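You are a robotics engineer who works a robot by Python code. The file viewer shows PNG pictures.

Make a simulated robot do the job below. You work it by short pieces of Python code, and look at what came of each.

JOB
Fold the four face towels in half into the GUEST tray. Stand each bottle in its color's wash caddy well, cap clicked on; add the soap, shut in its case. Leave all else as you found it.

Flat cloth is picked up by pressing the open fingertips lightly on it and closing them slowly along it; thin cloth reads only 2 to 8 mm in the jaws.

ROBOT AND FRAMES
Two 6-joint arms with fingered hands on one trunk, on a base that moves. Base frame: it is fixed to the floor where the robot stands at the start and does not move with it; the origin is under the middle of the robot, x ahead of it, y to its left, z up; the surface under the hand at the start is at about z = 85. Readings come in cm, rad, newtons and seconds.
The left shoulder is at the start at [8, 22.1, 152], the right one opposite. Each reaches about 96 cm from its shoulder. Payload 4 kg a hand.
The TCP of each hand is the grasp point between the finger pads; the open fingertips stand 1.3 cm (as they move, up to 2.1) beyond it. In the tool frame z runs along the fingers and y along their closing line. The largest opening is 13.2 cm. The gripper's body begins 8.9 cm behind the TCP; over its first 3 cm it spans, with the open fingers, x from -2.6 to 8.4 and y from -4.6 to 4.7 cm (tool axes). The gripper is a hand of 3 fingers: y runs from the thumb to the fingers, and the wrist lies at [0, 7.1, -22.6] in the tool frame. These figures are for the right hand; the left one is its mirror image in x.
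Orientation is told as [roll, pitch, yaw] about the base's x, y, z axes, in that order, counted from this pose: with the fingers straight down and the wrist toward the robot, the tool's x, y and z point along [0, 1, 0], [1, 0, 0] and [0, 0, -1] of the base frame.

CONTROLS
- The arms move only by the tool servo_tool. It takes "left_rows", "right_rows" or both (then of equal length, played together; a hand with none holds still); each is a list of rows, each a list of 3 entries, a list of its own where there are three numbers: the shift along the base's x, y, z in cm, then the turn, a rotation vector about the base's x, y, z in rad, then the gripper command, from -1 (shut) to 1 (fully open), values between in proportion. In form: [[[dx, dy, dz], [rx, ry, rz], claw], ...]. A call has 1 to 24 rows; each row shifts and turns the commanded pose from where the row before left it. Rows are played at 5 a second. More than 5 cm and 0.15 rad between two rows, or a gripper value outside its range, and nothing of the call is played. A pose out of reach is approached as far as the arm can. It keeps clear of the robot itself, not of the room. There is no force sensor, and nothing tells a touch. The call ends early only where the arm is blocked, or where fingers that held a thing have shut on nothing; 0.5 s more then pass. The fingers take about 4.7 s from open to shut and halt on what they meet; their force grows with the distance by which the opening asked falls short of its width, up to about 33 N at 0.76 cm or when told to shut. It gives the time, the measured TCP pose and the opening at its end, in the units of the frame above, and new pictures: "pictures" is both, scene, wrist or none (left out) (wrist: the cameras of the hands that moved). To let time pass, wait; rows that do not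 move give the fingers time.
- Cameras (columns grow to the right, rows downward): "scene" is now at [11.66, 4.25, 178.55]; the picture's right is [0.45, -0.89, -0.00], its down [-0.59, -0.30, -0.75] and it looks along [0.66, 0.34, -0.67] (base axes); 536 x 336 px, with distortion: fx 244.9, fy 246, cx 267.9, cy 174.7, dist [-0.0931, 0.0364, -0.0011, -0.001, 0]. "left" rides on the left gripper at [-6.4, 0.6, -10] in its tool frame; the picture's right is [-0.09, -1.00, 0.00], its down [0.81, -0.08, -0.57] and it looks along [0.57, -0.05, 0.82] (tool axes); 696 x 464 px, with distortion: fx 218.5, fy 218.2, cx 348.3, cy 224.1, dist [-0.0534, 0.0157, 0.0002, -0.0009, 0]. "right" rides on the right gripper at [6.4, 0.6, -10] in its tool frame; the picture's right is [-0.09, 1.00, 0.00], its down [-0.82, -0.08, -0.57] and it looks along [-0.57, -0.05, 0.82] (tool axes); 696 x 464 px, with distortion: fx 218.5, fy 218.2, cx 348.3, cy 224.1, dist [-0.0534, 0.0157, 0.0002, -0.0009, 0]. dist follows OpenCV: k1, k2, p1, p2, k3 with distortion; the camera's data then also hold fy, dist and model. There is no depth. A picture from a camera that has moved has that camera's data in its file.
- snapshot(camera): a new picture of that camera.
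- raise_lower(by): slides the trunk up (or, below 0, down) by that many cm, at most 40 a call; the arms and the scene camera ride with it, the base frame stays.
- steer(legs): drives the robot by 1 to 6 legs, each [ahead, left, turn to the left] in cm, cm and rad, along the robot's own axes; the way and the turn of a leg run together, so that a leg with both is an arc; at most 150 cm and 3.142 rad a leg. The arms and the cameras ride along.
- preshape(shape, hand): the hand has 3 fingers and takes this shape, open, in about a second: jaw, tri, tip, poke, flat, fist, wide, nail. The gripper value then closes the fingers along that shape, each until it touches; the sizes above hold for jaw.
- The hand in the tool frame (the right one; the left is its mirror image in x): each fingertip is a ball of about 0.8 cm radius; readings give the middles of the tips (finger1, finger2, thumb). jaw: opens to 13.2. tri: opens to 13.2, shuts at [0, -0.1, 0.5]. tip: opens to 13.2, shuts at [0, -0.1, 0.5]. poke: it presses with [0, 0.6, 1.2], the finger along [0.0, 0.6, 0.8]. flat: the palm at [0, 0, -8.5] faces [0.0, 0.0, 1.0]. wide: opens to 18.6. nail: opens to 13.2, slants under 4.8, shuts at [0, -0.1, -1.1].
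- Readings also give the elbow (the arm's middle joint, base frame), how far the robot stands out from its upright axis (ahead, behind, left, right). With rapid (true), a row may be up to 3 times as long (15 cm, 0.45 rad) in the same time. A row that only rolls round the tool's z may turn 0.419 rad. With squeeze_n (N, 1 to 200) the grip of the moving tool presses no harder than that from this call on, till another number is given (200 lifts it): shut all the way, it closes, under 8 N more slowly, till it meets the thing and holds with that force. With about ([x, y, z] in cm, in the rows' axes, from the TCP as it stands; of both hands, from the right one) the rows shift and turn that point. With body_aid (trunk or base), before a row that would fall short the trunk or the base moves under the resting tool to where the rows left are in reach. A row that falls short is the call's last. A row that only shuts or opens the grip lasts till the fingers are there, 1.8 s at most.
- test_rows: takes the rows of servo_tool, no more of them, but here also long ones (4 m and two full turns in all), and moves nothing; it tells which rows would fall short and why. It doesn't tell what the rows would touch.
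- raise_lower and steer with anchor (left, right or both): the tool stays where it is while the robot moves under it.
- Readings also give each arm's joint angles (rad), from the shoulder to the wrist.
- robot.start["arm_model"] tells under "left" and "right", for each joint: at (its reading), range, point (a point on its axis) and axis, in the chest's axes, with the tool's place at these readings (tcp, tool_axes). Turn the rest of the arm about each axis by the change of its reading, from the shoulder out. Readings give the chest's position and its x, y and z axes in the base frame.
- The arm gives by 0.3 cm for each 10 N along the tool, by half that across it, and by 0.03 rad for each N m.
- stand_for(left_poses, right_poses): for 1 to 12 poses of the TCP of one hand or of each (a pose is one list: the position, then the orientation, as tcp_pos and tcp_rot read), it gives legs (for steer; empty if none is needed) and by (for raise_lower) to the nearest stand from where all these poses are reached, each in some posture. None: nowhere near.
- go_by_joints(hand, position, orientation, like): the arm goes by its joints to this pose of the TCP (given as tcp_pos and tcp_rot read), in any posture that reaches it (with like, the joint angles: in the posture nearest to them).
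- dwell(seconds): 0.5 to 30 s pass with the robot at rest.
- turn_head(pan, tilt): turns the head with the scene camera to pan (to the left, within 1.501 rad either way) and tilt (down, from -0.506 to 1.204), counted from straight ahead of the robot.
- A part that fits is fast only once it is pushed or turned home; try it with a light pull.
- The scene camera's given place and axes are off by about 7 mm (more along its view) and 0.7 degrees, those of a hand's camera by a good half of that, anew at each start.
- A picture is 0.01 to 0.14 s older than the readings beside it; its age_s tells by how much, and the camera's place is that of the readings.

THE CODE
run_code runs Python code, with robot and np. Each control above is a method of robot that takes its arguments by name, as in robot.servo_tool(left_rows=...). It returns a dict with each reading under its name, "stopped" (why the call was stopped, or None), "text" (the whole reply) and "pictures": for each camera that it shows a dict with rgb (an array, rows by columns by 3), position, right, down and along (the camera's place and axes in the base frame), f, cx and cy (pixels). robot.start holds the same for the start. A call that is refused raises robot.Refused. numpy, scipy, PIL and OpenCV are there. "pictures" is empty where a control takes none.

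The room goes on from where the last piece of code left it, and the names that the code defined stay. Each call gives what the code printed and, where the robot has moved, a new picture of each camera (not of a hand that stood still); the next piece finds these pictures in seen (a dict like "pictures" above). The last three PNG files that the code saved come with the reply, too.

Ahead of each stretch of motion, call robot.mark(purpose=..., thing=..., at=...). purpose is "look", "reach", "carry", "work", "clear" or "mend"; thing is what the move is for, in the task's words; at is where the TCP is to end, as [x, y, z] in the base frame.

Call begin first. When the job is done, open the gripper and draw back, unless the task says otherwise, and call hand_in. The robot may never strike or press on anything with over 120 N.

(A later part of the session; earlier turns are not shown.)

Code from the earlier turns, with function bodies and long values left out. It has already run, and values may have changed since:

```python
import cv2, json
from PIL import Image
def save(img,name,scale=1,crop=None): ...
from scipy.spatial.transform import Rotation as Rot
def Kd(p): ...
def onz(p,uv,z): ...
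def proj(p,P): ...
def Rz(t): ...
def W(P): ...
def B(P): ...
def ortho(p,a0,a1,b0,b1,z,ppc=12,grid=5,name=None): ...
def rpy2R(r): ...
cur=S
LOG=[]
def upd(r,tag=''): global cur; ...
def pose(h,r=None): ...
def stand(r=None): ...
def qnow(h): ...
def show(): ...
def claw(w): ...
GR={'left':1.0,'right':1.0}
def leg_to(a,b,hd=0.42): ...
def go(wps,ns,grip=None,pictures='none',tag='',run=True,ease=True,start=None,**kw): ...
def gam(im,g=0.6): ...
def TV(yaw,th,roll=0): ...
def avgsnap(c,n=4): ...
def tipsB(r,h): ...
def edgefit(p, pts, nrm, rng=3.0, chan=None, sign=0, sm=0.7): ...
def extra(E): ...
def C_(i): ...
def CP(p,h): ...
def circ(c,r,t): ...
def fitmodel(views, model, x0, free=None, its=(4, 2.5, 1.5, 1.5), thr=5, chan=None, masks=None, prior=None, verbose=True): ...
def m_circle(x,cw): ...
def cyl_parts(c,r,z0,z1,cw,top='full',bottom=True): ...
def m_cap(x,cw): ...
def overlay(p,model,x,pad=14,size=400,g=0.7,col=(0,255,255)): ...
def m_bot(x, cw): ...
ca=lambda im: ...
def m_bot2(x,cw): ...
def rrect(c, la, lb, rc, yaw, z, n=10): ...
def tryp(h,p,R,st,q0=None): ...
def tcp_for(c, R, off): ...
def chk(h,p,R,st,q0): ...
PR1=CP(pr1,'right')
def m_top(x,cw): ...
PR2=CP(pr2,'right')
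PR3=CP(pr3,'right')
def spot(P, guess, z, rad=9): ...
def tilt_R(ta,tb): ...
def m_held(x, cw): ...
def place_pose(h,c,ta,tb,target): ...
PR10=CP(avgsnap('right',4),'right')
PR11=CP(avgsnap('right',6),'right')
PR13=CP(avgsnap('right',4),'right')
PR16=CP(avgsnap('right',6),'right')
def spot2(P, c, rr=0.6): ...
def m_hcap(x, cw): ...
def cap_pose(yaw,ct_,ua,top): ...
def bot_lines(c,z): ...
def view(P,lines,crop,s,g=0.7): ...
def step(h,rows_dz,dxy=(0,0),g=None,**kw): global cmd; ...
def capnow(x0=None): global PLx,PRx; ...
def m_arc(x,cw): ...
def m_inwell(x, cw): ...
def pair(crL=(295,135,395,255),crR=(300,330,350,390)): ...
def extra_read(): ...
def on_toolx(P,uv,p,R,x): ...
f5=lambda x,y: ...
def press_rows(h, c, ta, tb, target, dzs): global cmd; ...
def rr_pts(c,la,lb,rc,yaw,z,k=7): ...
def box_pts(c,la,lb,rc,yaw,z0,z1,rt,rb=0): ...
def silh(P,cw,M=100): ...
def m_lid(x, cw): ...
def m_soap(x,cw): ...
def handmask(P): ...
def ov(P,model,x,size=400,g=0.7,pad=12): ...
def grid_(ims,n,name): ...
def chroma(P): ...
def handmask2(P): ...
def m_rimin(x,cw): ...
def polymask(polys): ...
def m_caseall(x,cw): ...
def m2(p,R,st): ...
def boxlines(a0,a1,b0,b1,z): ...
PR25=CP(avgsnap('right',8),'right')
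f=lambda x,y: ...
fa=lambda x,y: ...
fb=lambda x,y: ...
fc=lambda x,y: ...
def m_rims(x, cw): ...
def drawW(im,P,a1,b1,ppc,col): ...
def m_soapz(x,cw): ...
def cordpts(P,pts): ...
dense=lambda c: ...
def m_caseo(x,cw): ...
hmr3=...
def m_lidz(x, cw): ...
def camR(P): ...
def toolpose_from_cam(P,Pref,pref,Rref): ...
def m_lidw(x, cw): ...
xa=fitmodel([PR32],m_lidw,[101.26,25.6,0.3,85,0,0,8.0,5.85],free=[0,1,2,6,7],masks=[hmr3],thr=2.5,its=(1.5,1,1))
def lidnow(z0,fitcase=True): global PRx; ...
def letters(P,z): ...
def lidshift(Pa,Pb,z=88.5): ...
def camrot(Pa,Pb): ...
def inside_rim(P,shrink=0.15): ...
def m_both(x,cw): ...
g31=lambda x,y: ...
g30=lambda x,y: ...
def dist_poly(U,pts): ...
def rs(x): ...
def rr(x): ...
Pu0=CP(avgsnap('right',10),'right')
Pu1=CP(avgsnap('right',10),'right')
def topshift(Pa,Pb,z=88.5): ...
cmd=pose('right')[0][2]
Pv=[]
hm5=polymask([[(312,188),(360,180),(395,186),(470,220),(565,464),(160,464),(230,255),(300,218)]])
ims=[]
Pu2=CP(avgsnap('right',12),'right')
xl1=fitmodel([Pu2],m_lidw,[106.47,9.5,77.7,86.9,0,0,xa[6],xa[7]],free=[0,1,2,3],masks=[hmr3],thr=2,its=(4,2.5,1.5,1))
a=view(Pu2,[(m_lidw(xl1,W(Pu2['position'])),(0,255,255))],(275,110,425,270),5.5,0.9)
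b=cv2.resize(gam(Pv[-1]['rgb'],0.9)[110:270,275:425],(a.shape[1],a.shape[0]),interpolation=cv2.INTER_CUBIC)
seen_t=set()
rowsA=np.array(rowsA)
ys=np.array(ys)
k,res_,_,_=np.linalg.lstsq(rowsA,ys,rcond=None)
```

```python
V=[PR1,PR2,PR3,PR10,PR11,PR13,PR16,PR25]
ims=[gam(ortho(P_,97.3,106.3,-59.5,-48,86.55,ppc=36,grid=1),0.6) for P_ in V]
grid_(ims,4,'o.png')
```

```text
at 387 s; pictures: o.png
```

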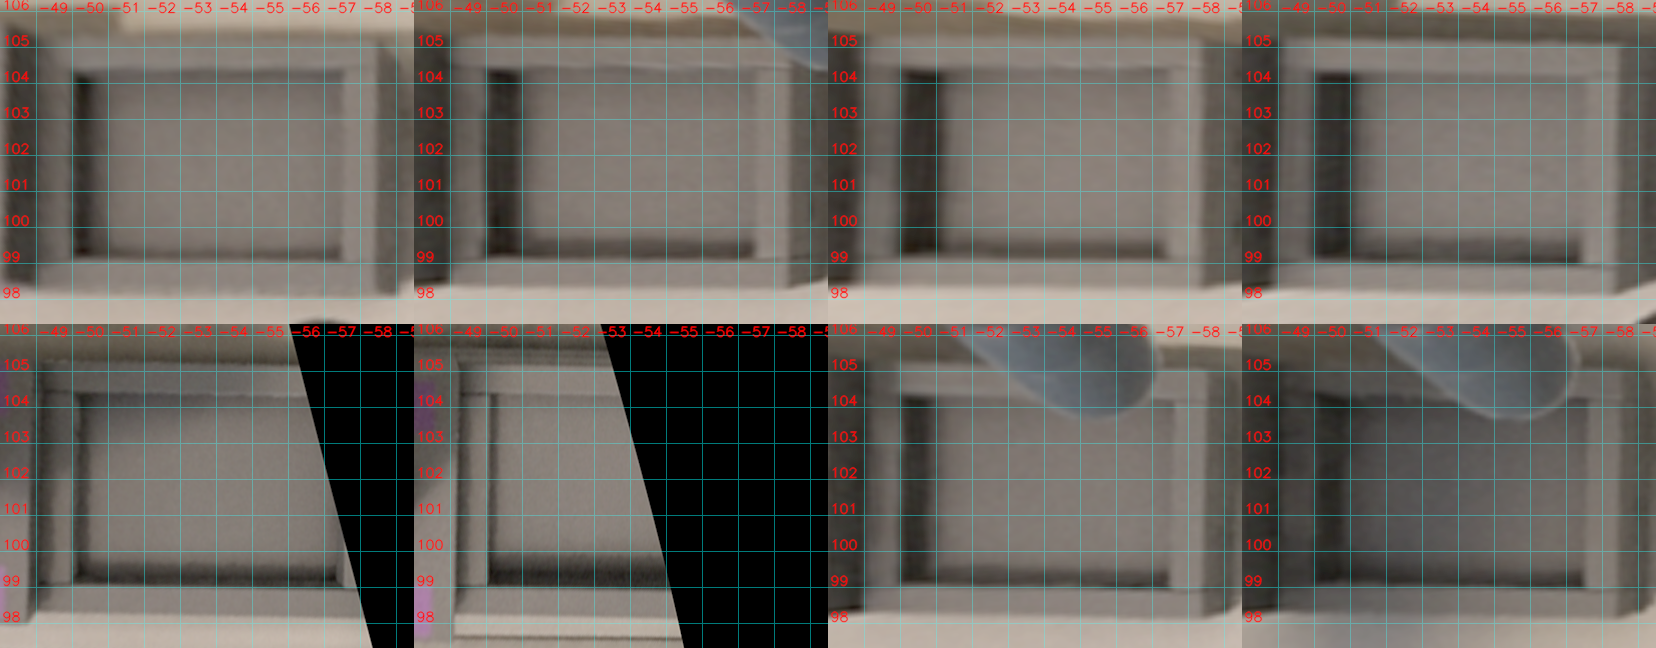

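```python
REC=np.array([101.72,-53.78,-0.4])
R=TV(-12.4,0); pg=tcp_for([106.47,9.5,85],R,[-0.8,0.05,1.45]); print(pg,chk('right',pg,R,stand(),qnow('right')))
robot.mark(purpose='reach',thing='soap case',at=B(pg).tolist())
r=go({'right':[(pg+[0,0,2.9],R),(pg,R)]},[2,4],tag='at case'); print(pose('right')[0])
Pw0=CP(avgsnap('right',12),'right')
xl2=fitmodel([Pw0],m_lidw,xl1,free=[0,1,2,3],masks=[hmr3],thr=2,its=(2,1.5,1))
def m_foot(x,cw): return m_caseo([x[0],x[1],x[2],5.02,7.175,0.648,87.873,0.23],cw)
a=view(Pw0,[(m_lidw(xl2,W(Pw0['position'])),(0,255,255))],(255,130,445,320),4.5,1.0)
Image.fromarray(a).save('o.png')
save(gam(Pw0['rgb'],1.0),'r.png',10,(285,135,415,185))
```

```text
[106.35   8.71  86.45] e0.00 elbow 0.44 j7m 0.09 j6m 1.01 sh 17.9 fc 24.6
right ik err 0.01 margins [1.49 0.92 0.4  2.72 0.91 0.07] shelf-wrist 14.2 forearm-counter 24.6 max dq 0.04
[106.34   8.68  86.45]
[106.519, 9.536, 78.062, 86.891, 0.0, 0.0, 7.992, 5.81] n [74] med 0.22
at 389 s; pictures: scene, right, o.png, r.png
```

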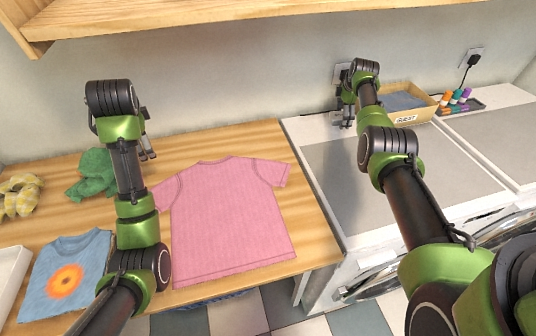

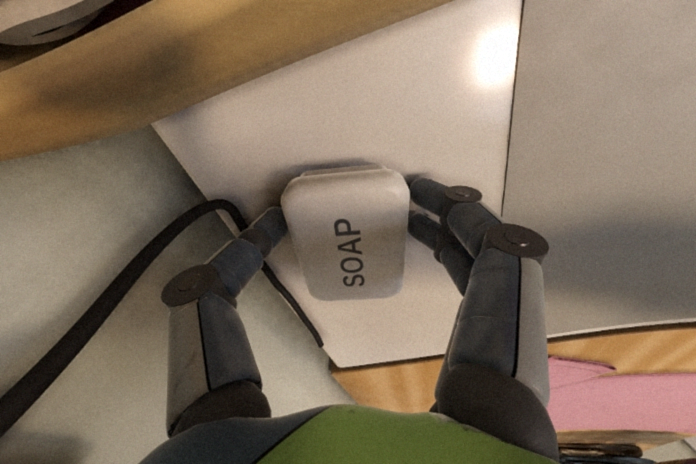

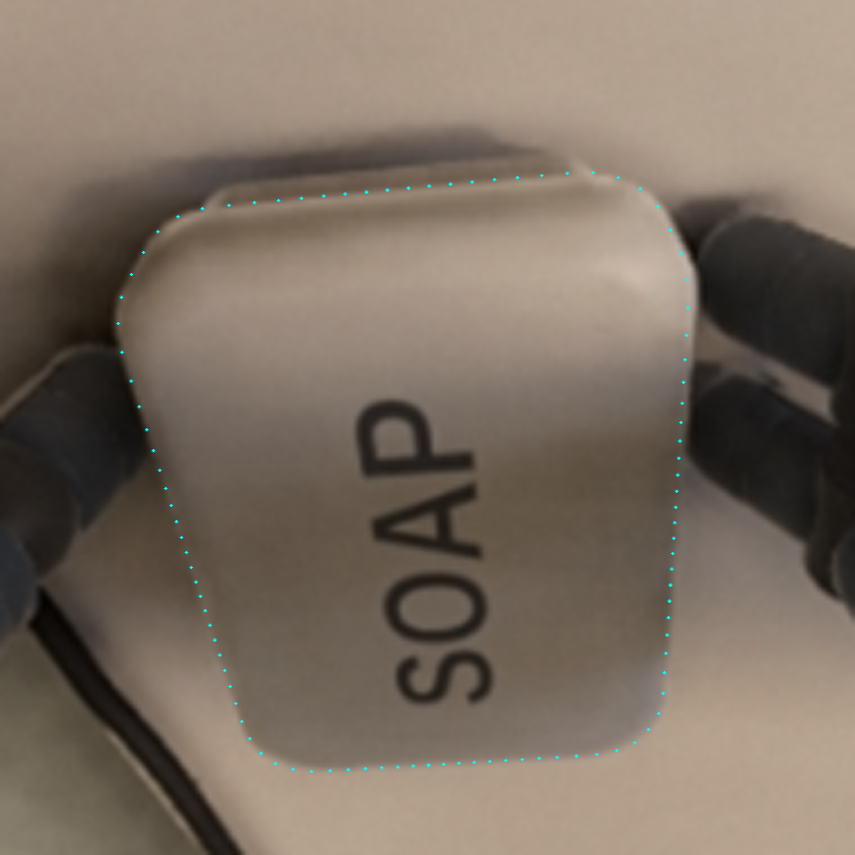

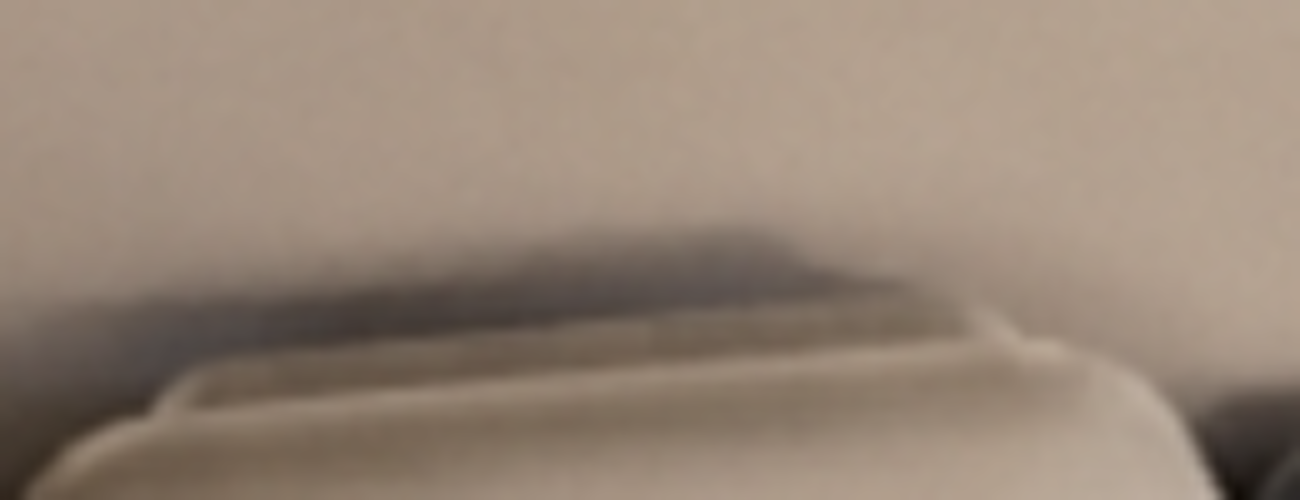

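```python
def above_lid(P,xlid,gap=1.5):
    U0=proj(P,B(m_lidw(xlid,W(P['position']))[0])); m=np.zeros((464*4,696*4),np.uint8); cv2.fillPoly(m,[(U0*4).round().astype(np.int32)],1)
    m=cv2.dilate(m,np.ones((int(gap*8)+1,)*2)); return lambda U:m[np.clip((U[:,1]*4).round().astype(int),0,464*4-1),np.clip((U[:,0]*4).round().astype(int),0,696*4-1)]==0
xf=fitmodel([Pw0],m_foot,[106.42,9.55,-12.4],masks=[above_lid(Pw0,xl2)],thr=2,its=(2.5,1.5,1,1))
p_,R_=pose('right'); print('case in tool',R_.T@(np.r_[xf[:2],85]-p_),'lid-case',xl2[:2]-xf[:2])
r=upd(robot.servo_tool(right_rows=[[[0,0,0],[0,0,0],-1]],squeeze_n=8,pictures='none'),'grip case');GR['right']=-1
if cur['right_gripper_width']>5.3: r=upd(robot.servo_tool(right_rows=[[[0,0,0],[0,0,0],-1]],pictures='none'))
show()
Pw1=CP(avgsnap('right',12),'right')
xl3_=fitmodel([Pw1],m_lidw,xl2,free=[0,1,2,3,4,5],masks=[hmr3],thr=2,its=(3,2,1.5,1))
xf1=fitmodel([Pw1],m_foot,xf,masks=[above_lid(Pw1,xl3_)],thr=2,its=(2.5,1.5,1,1))
a=view(Pw1,[(m_lidw(xl3_,W(Pw1['position'])),(0,255,255)),(m_foot(xf1,W(Pw1['position'])),(255,0,255))],(255,130,445,320),4.5,1.0)
Image.fromarray(a).save('o.png')
```

```text
[106.603, 9.506, -11.846] n [16] med 0.11
case in tool [-0.87 -0.09  1.45] lid-case [-0.08  0.03]
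t 390.6 stand [ 26.45  60.48  -0.03 118.29]
left [96.09 76.6  97.47] z [ 0.14  0.02 -0.99] y [-0.98 -0.15 -0.14] w 3.53 q [-0.11  0.75  1.78 -0.22 -1.71 -2.97] tips [[-1.16, 2.49, 0.5], [1.22, 2.5, 0.52], [-0.04, -2.63, 0.34]]
right [106.31   8.72  86.46] z [-0.01 -0.   -1.  ] y [-0.98  0.21  0.  ] w 4.7 q [ 0.38  1.21  0.49  0.14 -1.01  2.92] tips [[1.16, 3.21, 0.52], [-1.19, 3.18, 0.46], [0.03, -3.12, 0.43]]
[106.311, 9.552, 77.467, 86.979, 0.009, 0.017, 7.992, 5.81] n [73] med 0.11
[106.423, 9.569, -12.248] n [16] med 0.10
at 391 s; pictures: scene, right, o.png
```

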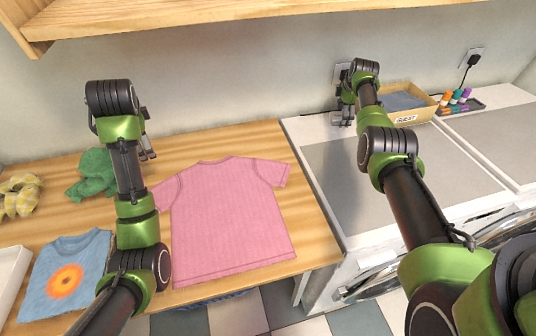

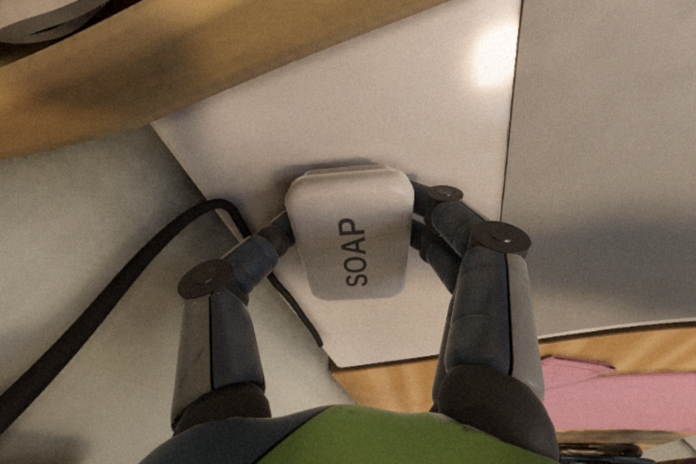

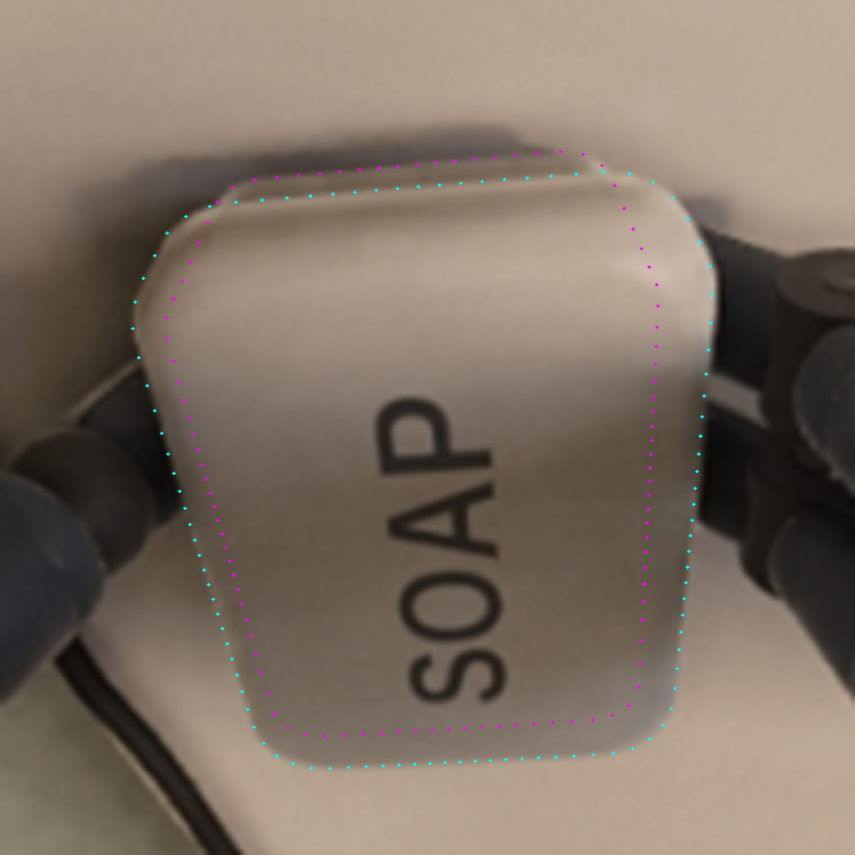

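```python
p_,R_=pose('right')
robot.mark(purpose='carry',thing='soap in its case',at=B([101.7,-54.6,88.0]).tolist())
r=go({'right':[(p_+[-0.4,0.4,3.0],TV(-12,0)),((102.8,15.5,94.3),TV(-6,0)),((99.6,21.5,96.3),TV(0,0))]},[3,5,4],pictures='both',tag='case lifted')
show()
Pw2=CP(avgsnap('right',12),'right')
save(gam(np.hstack([p['rgb'][130:320,255:445] for p in (Pw1,Pw2)]),0.9),'r.png',4)
```

```text
right ik err 0.01 margins [1.49 0.93 0.43 2.68 0.39 0.07] shelf-wrist 8.1 forearm-counter 14.5 max dq 0.11
t 394.2 stand [ 26.45  60.48  -0.03 118.29]
left [96.11 76.61 97.46] z [ 0.14  0.02 -0.99] y [-0.98 -0.15 -0.14] w 3.53 q [-0.11  0.75  1.78 -0.22 -1.71 -2.97] tips [[-1.16, 2.49, 0.5], [1.22, 2.5, 0.52], [-0.04, -2.63, 0.34]]
right [99.58 21.49 96.34] z [ 0.01 -0.   -1.  ] y [-1.    0.   -0.01] w 4.66 q [ 0.25  0.93  1.38  0.18 -1.61  2.94] tips [[1.16, 3.21, 0.52], [-1.19, 3.18, 0.46], [0.03, -3.12, 0.43]]
at 394 s; pictures: scene, right, r.png
```

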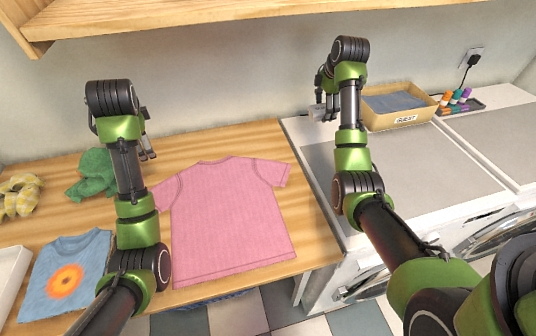

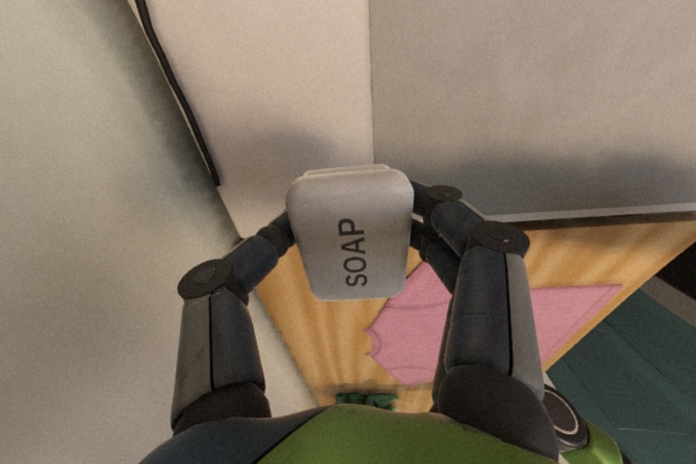

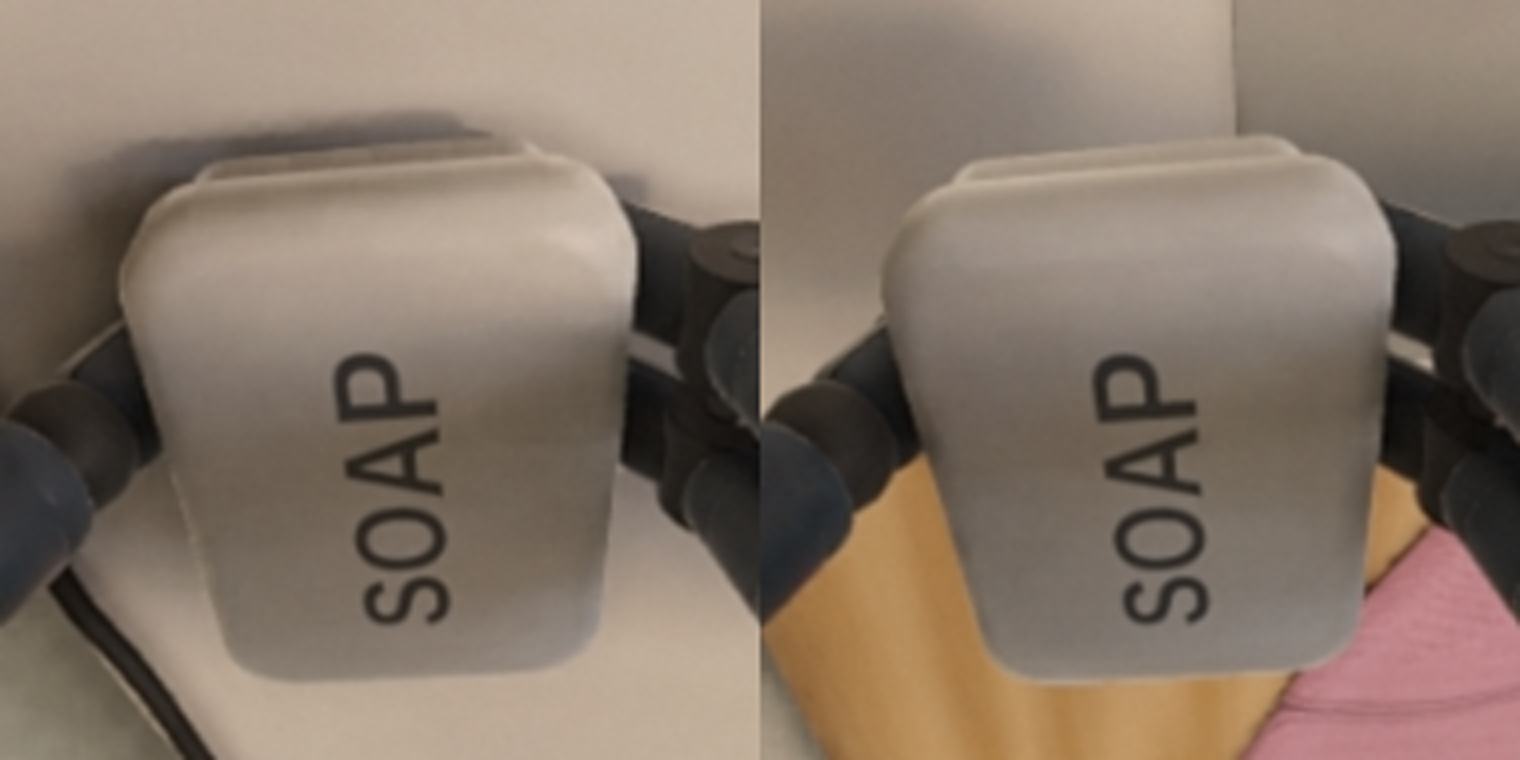

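```python
hd=cur['robot x, y, heading'][2]
l1=np.array(leg_to(21.6,48,hd)); l2=np.array(leg_to(21.5,-15,hd))-l1
r=upd(robot.steer(legs=[l1.tolist(),l2.tolist()]),'drive D')
show()
Pw3=CP(avgsnap('right',12),'right')
save(gam(Pw3['rgb'],0.75),'r.png',3,(170,60,520,360))
st=stand()
for z in (92,89,88): print(chk('right',(101.77,-54.65,z),TV(-0.4,0),st,qnow('right')))
```

```text
t 399.1 stand [ 21.44 -14.42  -0.03 118.29]
left [91.24  1.73 97.47] z [ 0.14  0.02 -0.99] y [-0.98 -0.15 -0.14] w 3.53 q [-0.11  0.75  1.78 -0.22 -1.71 -2.97] tips [[-1.16, 2.49, 0.5], [1.22, 2.5, 0.52], [-0.04, -2.63, 0.34]]
right [ 94.81 -53.39  96.26] z [ 0.01 -0.   -1.  ] y [-1.    0.   -0.01] w 4.66 q [ 0.25  0.93  1.37  0.18 -1.61  2.94] tips [[1.16, 3.21, 0.52], [-1.19, 3.18, 0.46], [0.03, -3.12, 0.43]]
e0.00 elbow 0.89 j7m 0.11 j6m 0.70 sh 12.4 fc 19.8
e0.00 elbow 0.87 j7m 0.12 j6m 0.75 sh 15.4 fc 18.5
e0.00 elbow 0.86 j7m 0.12 j6m 0.77 sh 16.4 fc 18.1
at 399 s; pictures: scene, right, left, r.png
```

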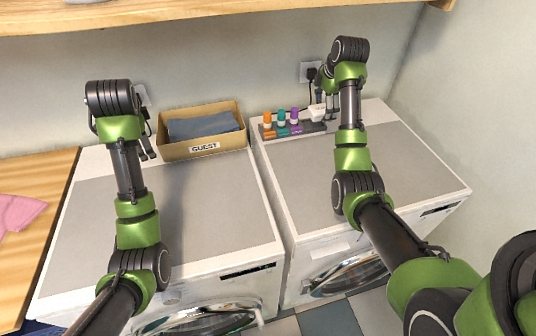

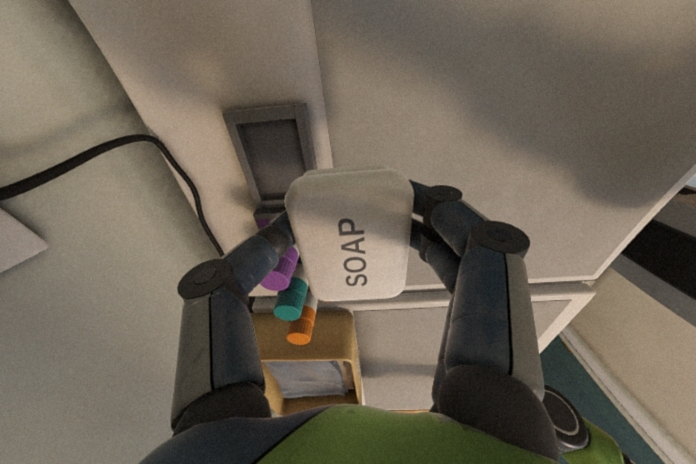

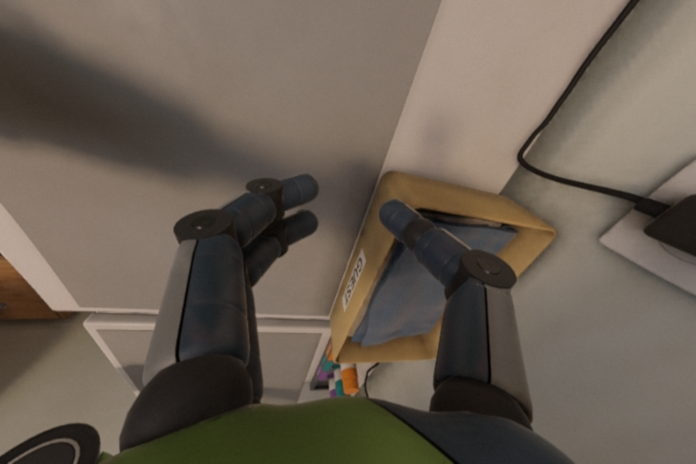

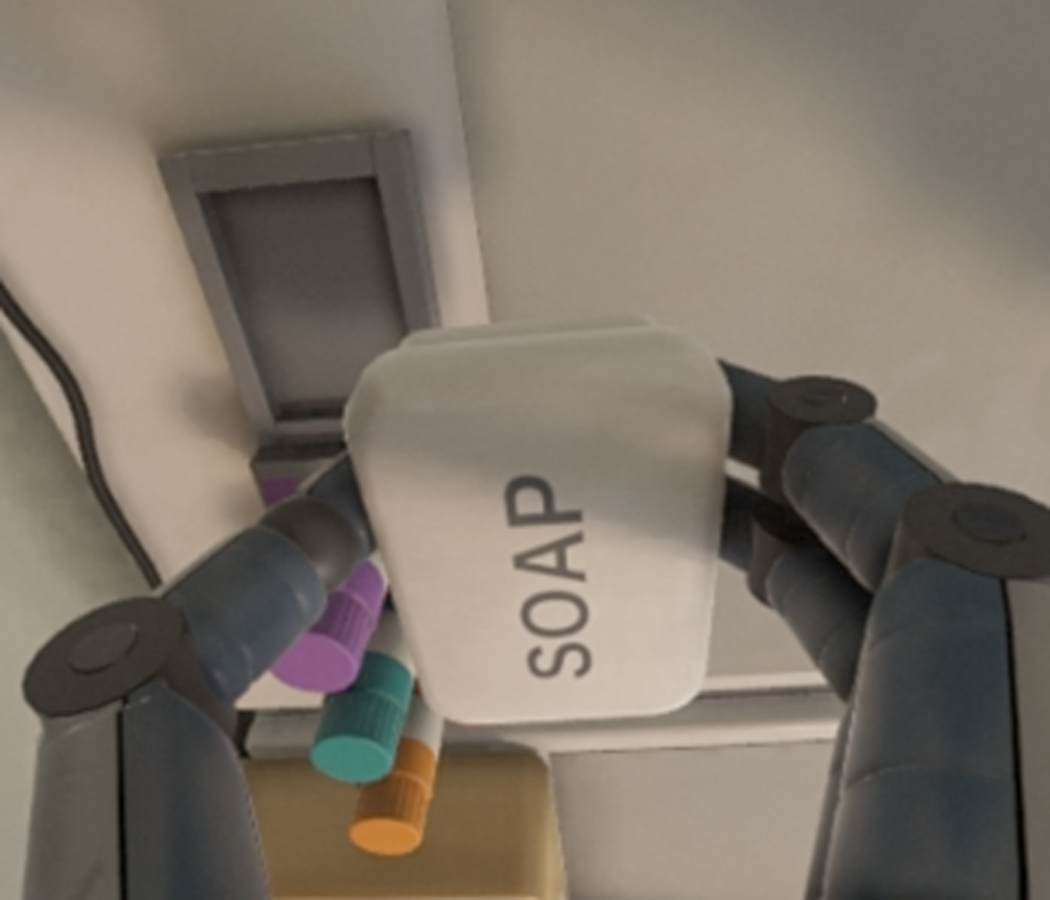

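```python
def m_rec(x,cw): return [rrect(x[:2],x[3],x[4],0.02,x[2],x[5],n=22)]
def m_rec2(x,cw): return m_rec(x,cw)+[rrect(x[:2],x[3]+2*x[6],x[4]+2*x[6],0.02,x[2],x[5],n=22)]
xrec=fitmodel([PR1,PR2,PR11,PR13,PR16],m_rec,[101.72,-53.78,-0.4,5.35,7.47,86.55],free=[0,1,2,3,4,5],thr=2.5,its=(1.2,1,0.8))
heldmask=polymask([[(280,195),(300,166),(395,160),(420,180),(530,225),(565,464),(160,464),(175,260)]])
xrec3=fitmodel([Pw3],m_rec,xrec,free=[0,1,2],masks=[heldmask],thr=2.5,its=(2,1.2,1))
Image.fromarray(ov(Pw3,m_rec,xrec3,600,g=0.6)).save('o1.png')
def held_case(P):
    D,t_=toolpose_from_cam(P,Pw1,None,None); rv=Rot.from_matrix(D).as_rotvec(); u=D@[0,0,1.]
    c=D@np.r_[xf1[:2],85]+t_; return c,xf1[2]+np.degrees(rv[2]),u,D@np.r_[xl3_[:2],xl3_[3]]+t_
c,yw,u,cl=held_case(Pw3); print('case foot',c,yw,u.round(4))
p_,R_=pose('right'); Y=Rz(np.radians(xrec3[2]-yw))@tilt_R(u[0],u[1]).T; tg=np.r_[xrec3[:2],xrec[5]+1.2]
pp=tg+Y@(p_-c); RR=Y@R_; print(pp)
r=go({'right':[((99.5,-54.6,94.6),RR),(pp+[-0.1,0,2.0],RR),(pp,RR)]},[3,3,2],pictures='wrist',tag='case over recess')
show()
Pw4=CP(avgsnap('right',14),'right')
c,yw,u,cl=held_case(Pw4); print('case foot',c,yw,u.round(4))
def foot_lines(c,yw,cw): return [silh(box_pts(c[:2],5.02,7.175,0.648,yw,c[2],c[2]+2.87,0.05,0.23),cw)]
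a=view(Pw4,[(foot_lines(c,yw,W(Pw4['position'])),(255,0,255)),(m_rec(xrec3,None),(0,255,255))],(270,120,430,230),8,0.7)
Image.fromarray(a).save('o.png')
```

```text
[101.68, -53.807, -0.988, 5.344, 7.529, 86.625] n [97, 79, 72, 57, 85] med 0.21
[101.673, -53.839, -0.878, 5.344, 7.529, 86.625] n [73] med 0.11
case foot [ 94.74 -52.48  94.79] -0.07817962460664774 [-0.01 -0.    1.  ]
[101.75 -54.75  89.3 ]
right ik err 0.00 margins [1.61 1.08 0.83 2.69 0.43 0.07] shelf-wrist 9.1 forearm-counter 15.2 max dq 0.13
t 401.2 stand [ 21.43 -14.43  -0.03 118.29]
left [91.25  1.78 97.46] z [ 0.14  0.02 -0.99] y [-0.98 -0.15 -0.14] w 3.53 q [-0.11  0.74  1.78 -0.22 -1.71 -2.97] tips [[-1.16, 2.49, 0.5], [1.22, 2.5, 0.52], [-0.04, -2.63, 0.34]]
right [101.77 -54.66  89.3 ] z [-0.   -0.01 -1.  ] y [-1.    0.01  0.  ] w 4.66 q [ 0.24  1.05  0.9   0.16 -1.27  2.9 ] tips [[1.16, 3.21, 0.52], [-1.19, 3.18, 0.46], [0.03, -3.12, 0.43]]
case foot [101.71 -53.77  87.84] -0.5626698368078653 [0. 0. 1.]
at 401 s; pictures: scene, right, o1.png, o.png
```

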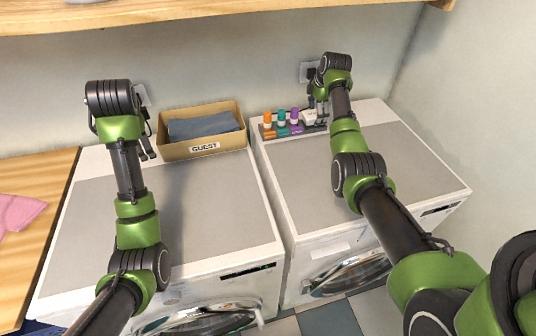

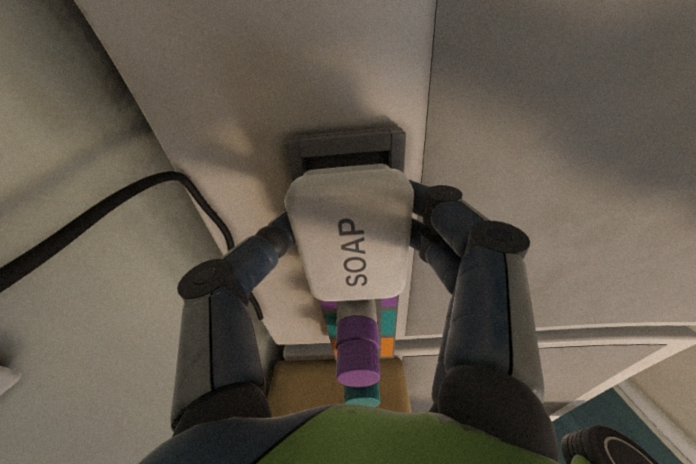

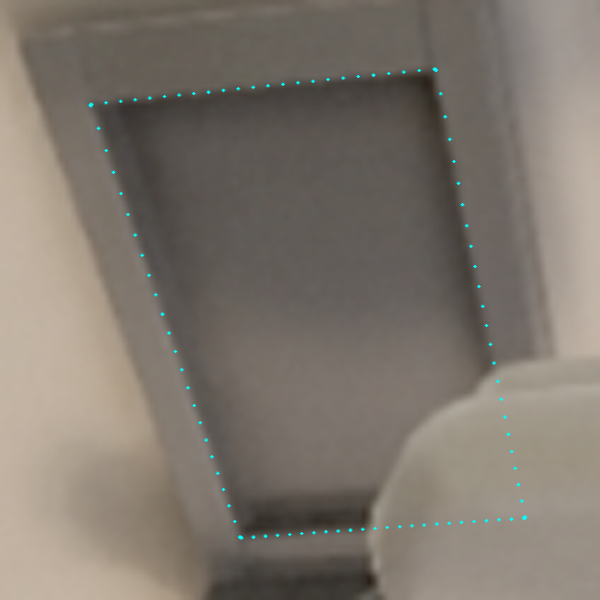

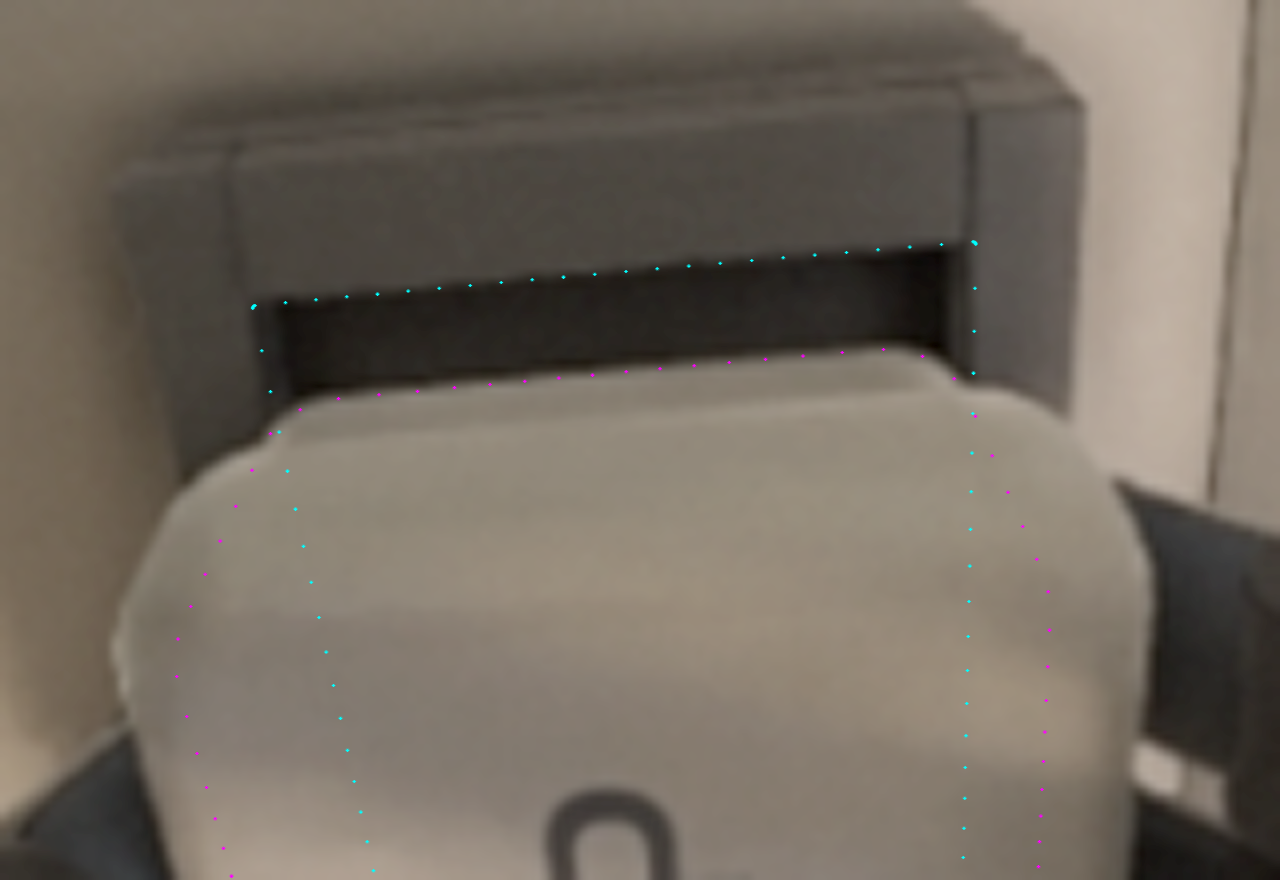

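```python
xrec4=fitmodel([Pw4],m_rec,xrec3,free=[0,1,2],masks=[lambda U:U[:,1]<166],thr=2,its=(1.2,1))
tgt=(xrec4[:2]+xrec3[:2])/2; d=tgt-c[:2]; print(d)
dy=np.radians(-0.85-yw); cmd=pose('right')[0][2]; dz=87.97-cmd
rows=[[B([d[0],d[1],dz*0.3]).tolist(),[0,0,float(dy)],-1],[[0,0,float(dz*0.4)],[0,0,0],-1],[[0,0,float(dz*0.3)],[0,0,0],-1]]
r=upd(robot.servo_tool(right_rows=rows,pictures='none')); cmd+=dz; print('cmd',cmd,pose('right')[0])
Pw5=CP(avgsnap('right',14),'right')
c,yw,u,cl=held_case(Pw5); print('case foot',c,yw,u.round(4))
xrec5=fitmodel([Pw5],m_rec,xrec4,free=[0,1],masks=[lambda U:U[:,1]<168],thr=2,its=(1,0.8))
a=view(Pw5,[(foot_lines(c,yw,W(Pw5['position'])),(255,0,255)),(m_rec(xrec4,None),(0,255,255))],(270,125,430,215),8,0.7)
Image.fromarray(a).save('o.png')
```

```text
[101.698, -53.857, -1.022, 5.344, 7.529, 86.625] n [33] med 0.10
[-0.03 -0.08]
cmd 87.97 [101.76 -54.82  88.16]
case foot [101.68 -53.91  86.69] -1.0840468937154437 [0. 0. 1.]
[101.694, -53.862, -1.022, 5.344, 7.529, 86.625] n [32] med 0.20
at 402 s; pictures: scene, right, o.png
```

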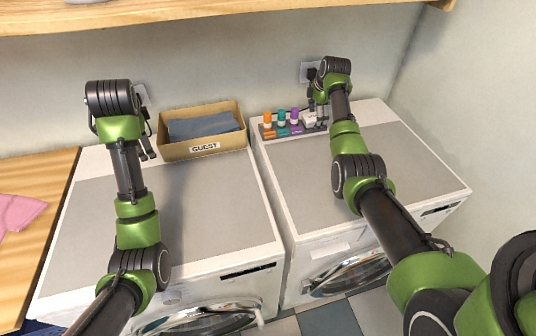

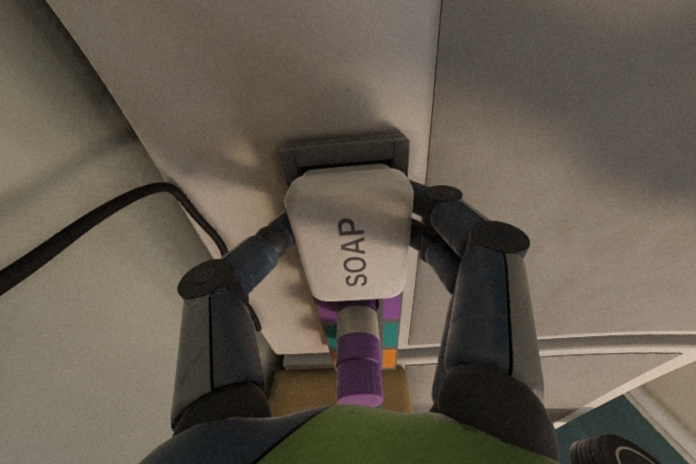

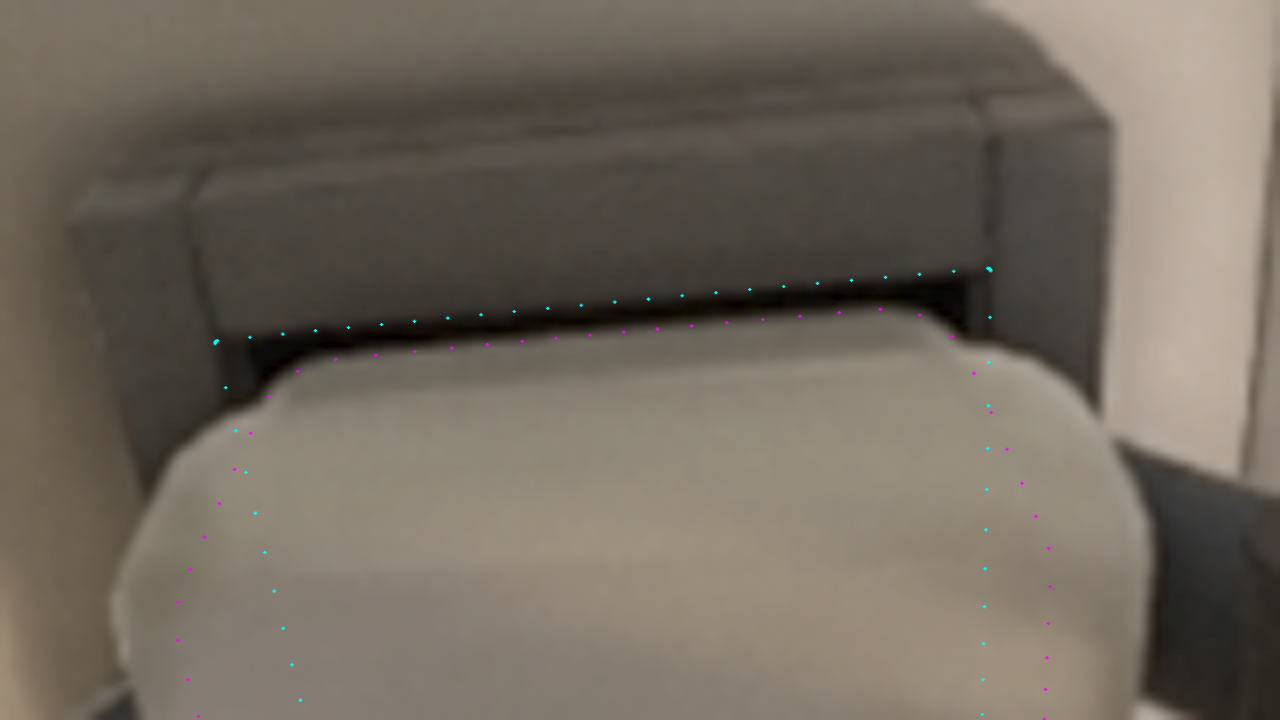

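```python
robot.mark(purpose='clear',thing='soap in its case',at=B([101.76,-54.76,88.2]).tolist())
rows=[[B([0,0.05,0.22]).tolist(),[0,0,0],-1],[[0,0,0],[0,0,0],claw(7.0)]]
r=upd(robot.servo_tool(right_rows=rows,pictures='none'),'release case');GR['right']=claw(7.0)
show()
Pw6=CP(avgsnap('right',14),'right')
x=fitmodel([Pw6],m_lidw,[101.68,-53.85,89,87.8,0,0,xa[6],xa[7]],free=[0,1,2,3],masks=[hmr3],thr=2,its=(5,3,2,1.5))
xl5=fitmodel([Pw6],m_lidw,x,free=[0,1,2,3,4,5],masks=[hmr3],thr=2,its=(2,1.5,1))
a=view(Pw6,[(m_lidw(xl5,W(Pw6['position'])),(0,255,255))],(255,120,445,310),4.5,0.7)
sn=avgsnap('scene',8); b=cv2.resize(sn['rgb'][98:138,292:332],(a.shape[0],a.shape[0]),interpolation=cv2.INTER_CUBIC)
Image.fromarray(np.hstack([a,b])).save('o.png')
```

```text
t 403.7 stand [ 21.43 -14.43  -0.03 118.29]
left [91.24  1.78 97.47] z [ 0.14  0.02 -0.99] y [-0.98 -0.15 -0.14] w 3.53 q [-0.11  0.75  1.78 -0.22 -1.71 -2.97] tips [[-1.16, 2.49, 0.5], [1.22, 2.5, 0.52], [-0.04, -2.63, 0.34]]
right [101.74 -54.76  88.16] z [-0.01 -0.   -1.  ] y [-1.    0.02  0.01] w 7.01 q [ 0.24  1.04  0.89  0.16 -1.25  2.9 ] tips [[1.22, 4.44, 0.47], [-1.27, 4.46, 0.47], [0.07, -4.37, 0.36]]
[101.668, -53.933, 88.699, 88.018, 0.0, 0.0, 7.992, 5.81] n [66] med 0.28
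[101.608, -54.038, 88.705, 88.185, 0.023, 0.03, 7.992, 5.81] n [64] med 0.20
at 404 s; pictures: scene, right, o.png
```

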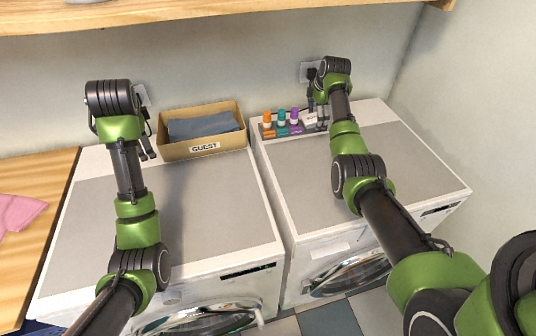

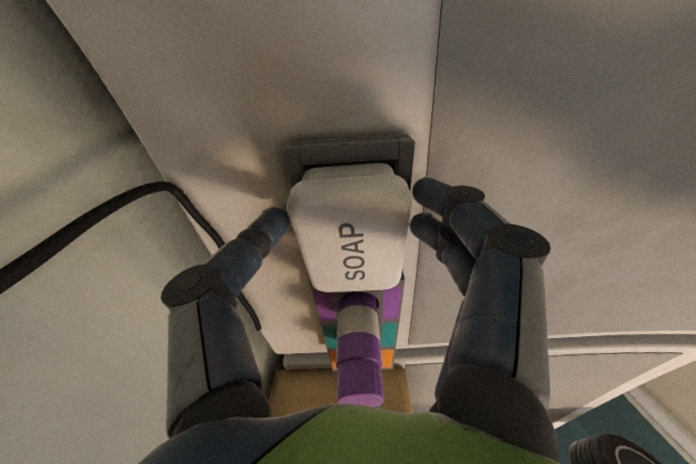

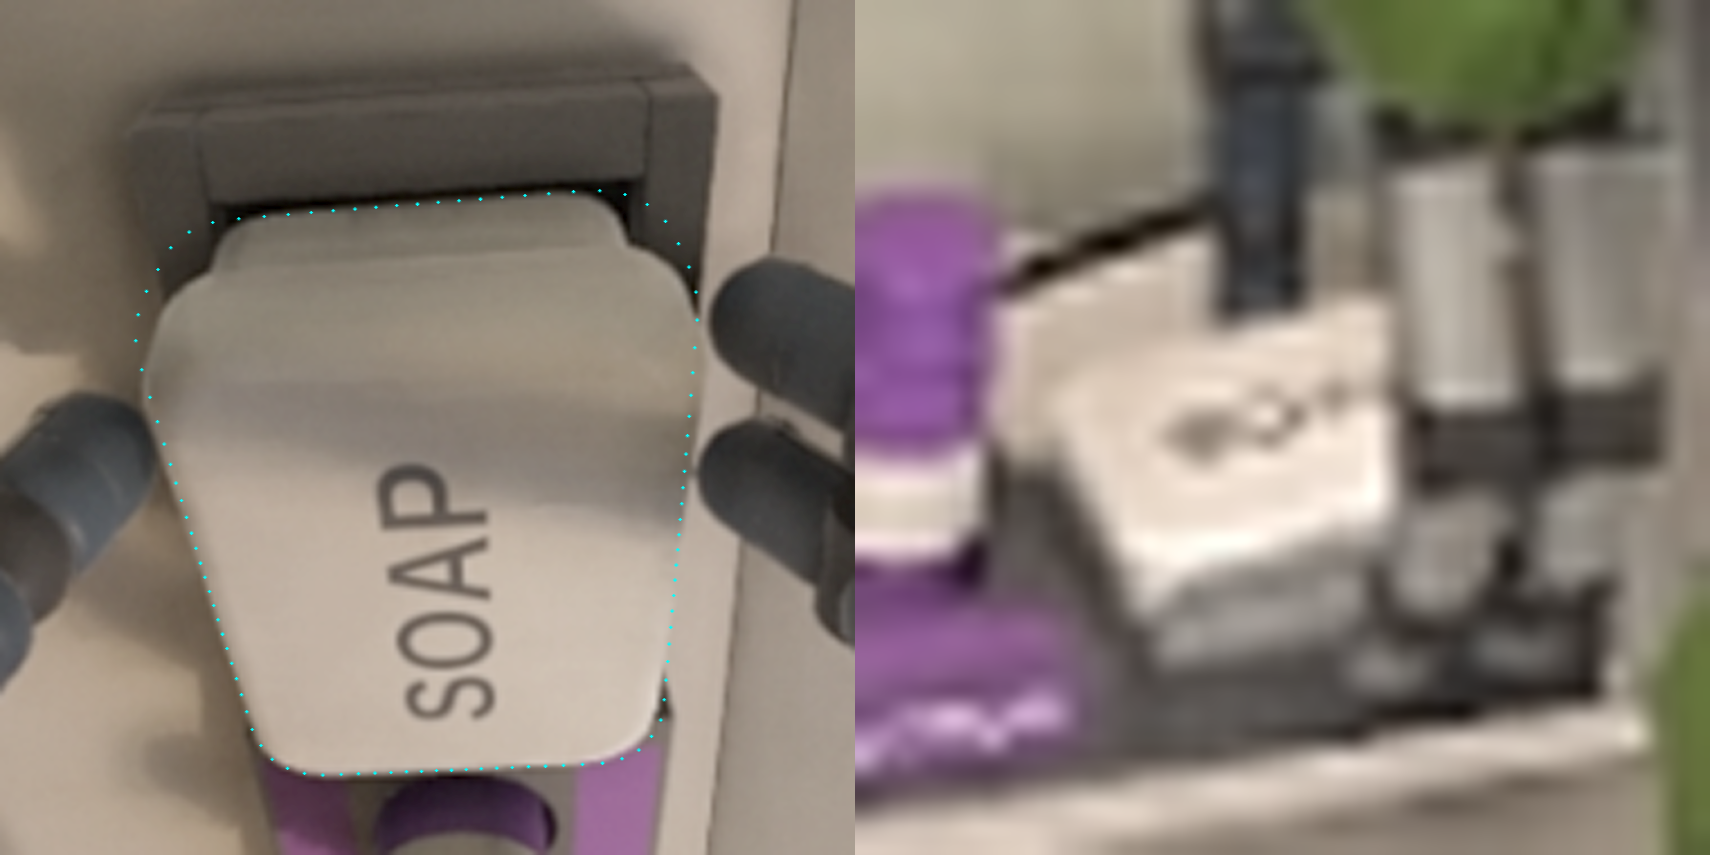

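```python
save(gam(Pw6['rgb'],0.6),'r.png',10,(275,130,425,205))
lidonly=lambda U:hmr3(U)&~((U[:,1]<172))
best=[]
for tb in (0.1,0.16):
    x=fitmodel([Pw6],m_lidw,[101.65,-53.5,89,88.3,0,tb,xa[6],xa[7]],free=[0,1,2,3,4,5],masks=[lidonly],thr=1.5,its=(4,2.5,1.5,1)); best.append(x)
xrec6=fitmodel([Pw6],m_rec,[101.5,-53.85,-1.5,*xrec4[3:]],free=[0,1,2],masks=[lambda U:U[:,1]<172],thr=2,its=(2,1.2,1))
a=view(Pw6,[(m_lidw(best[0],W(Pw6['position'])),(0,255,255)),(m_rec(xrec6,None),(255,255,0))],(255,120,445,310),4.5,0.7)
Image.fromarray(a).save('o.png')
print(W(onz(Pw6,(359,389.5),94.15)),W(onz(Pw5,(359,389.5),94.15)))
```

```text
[101.611, -53.682, 87.562, 88.222, 0.008, 0.139, 7.992, 5.81] n [76] med 0.11
[101.595, -53.552, 86.745, 88.258, 0.002, 0.185, 7.992, 5.81] n [69] med 0.18
[101.543, -53.838, -2.771, 5.344, 7.529, 86.625] n [35] med 0.19
[[101.92 -48.04  94.15]] [[101.93 -48.11  94.15]]
at 404 s; pictures: r.png, o.png
```

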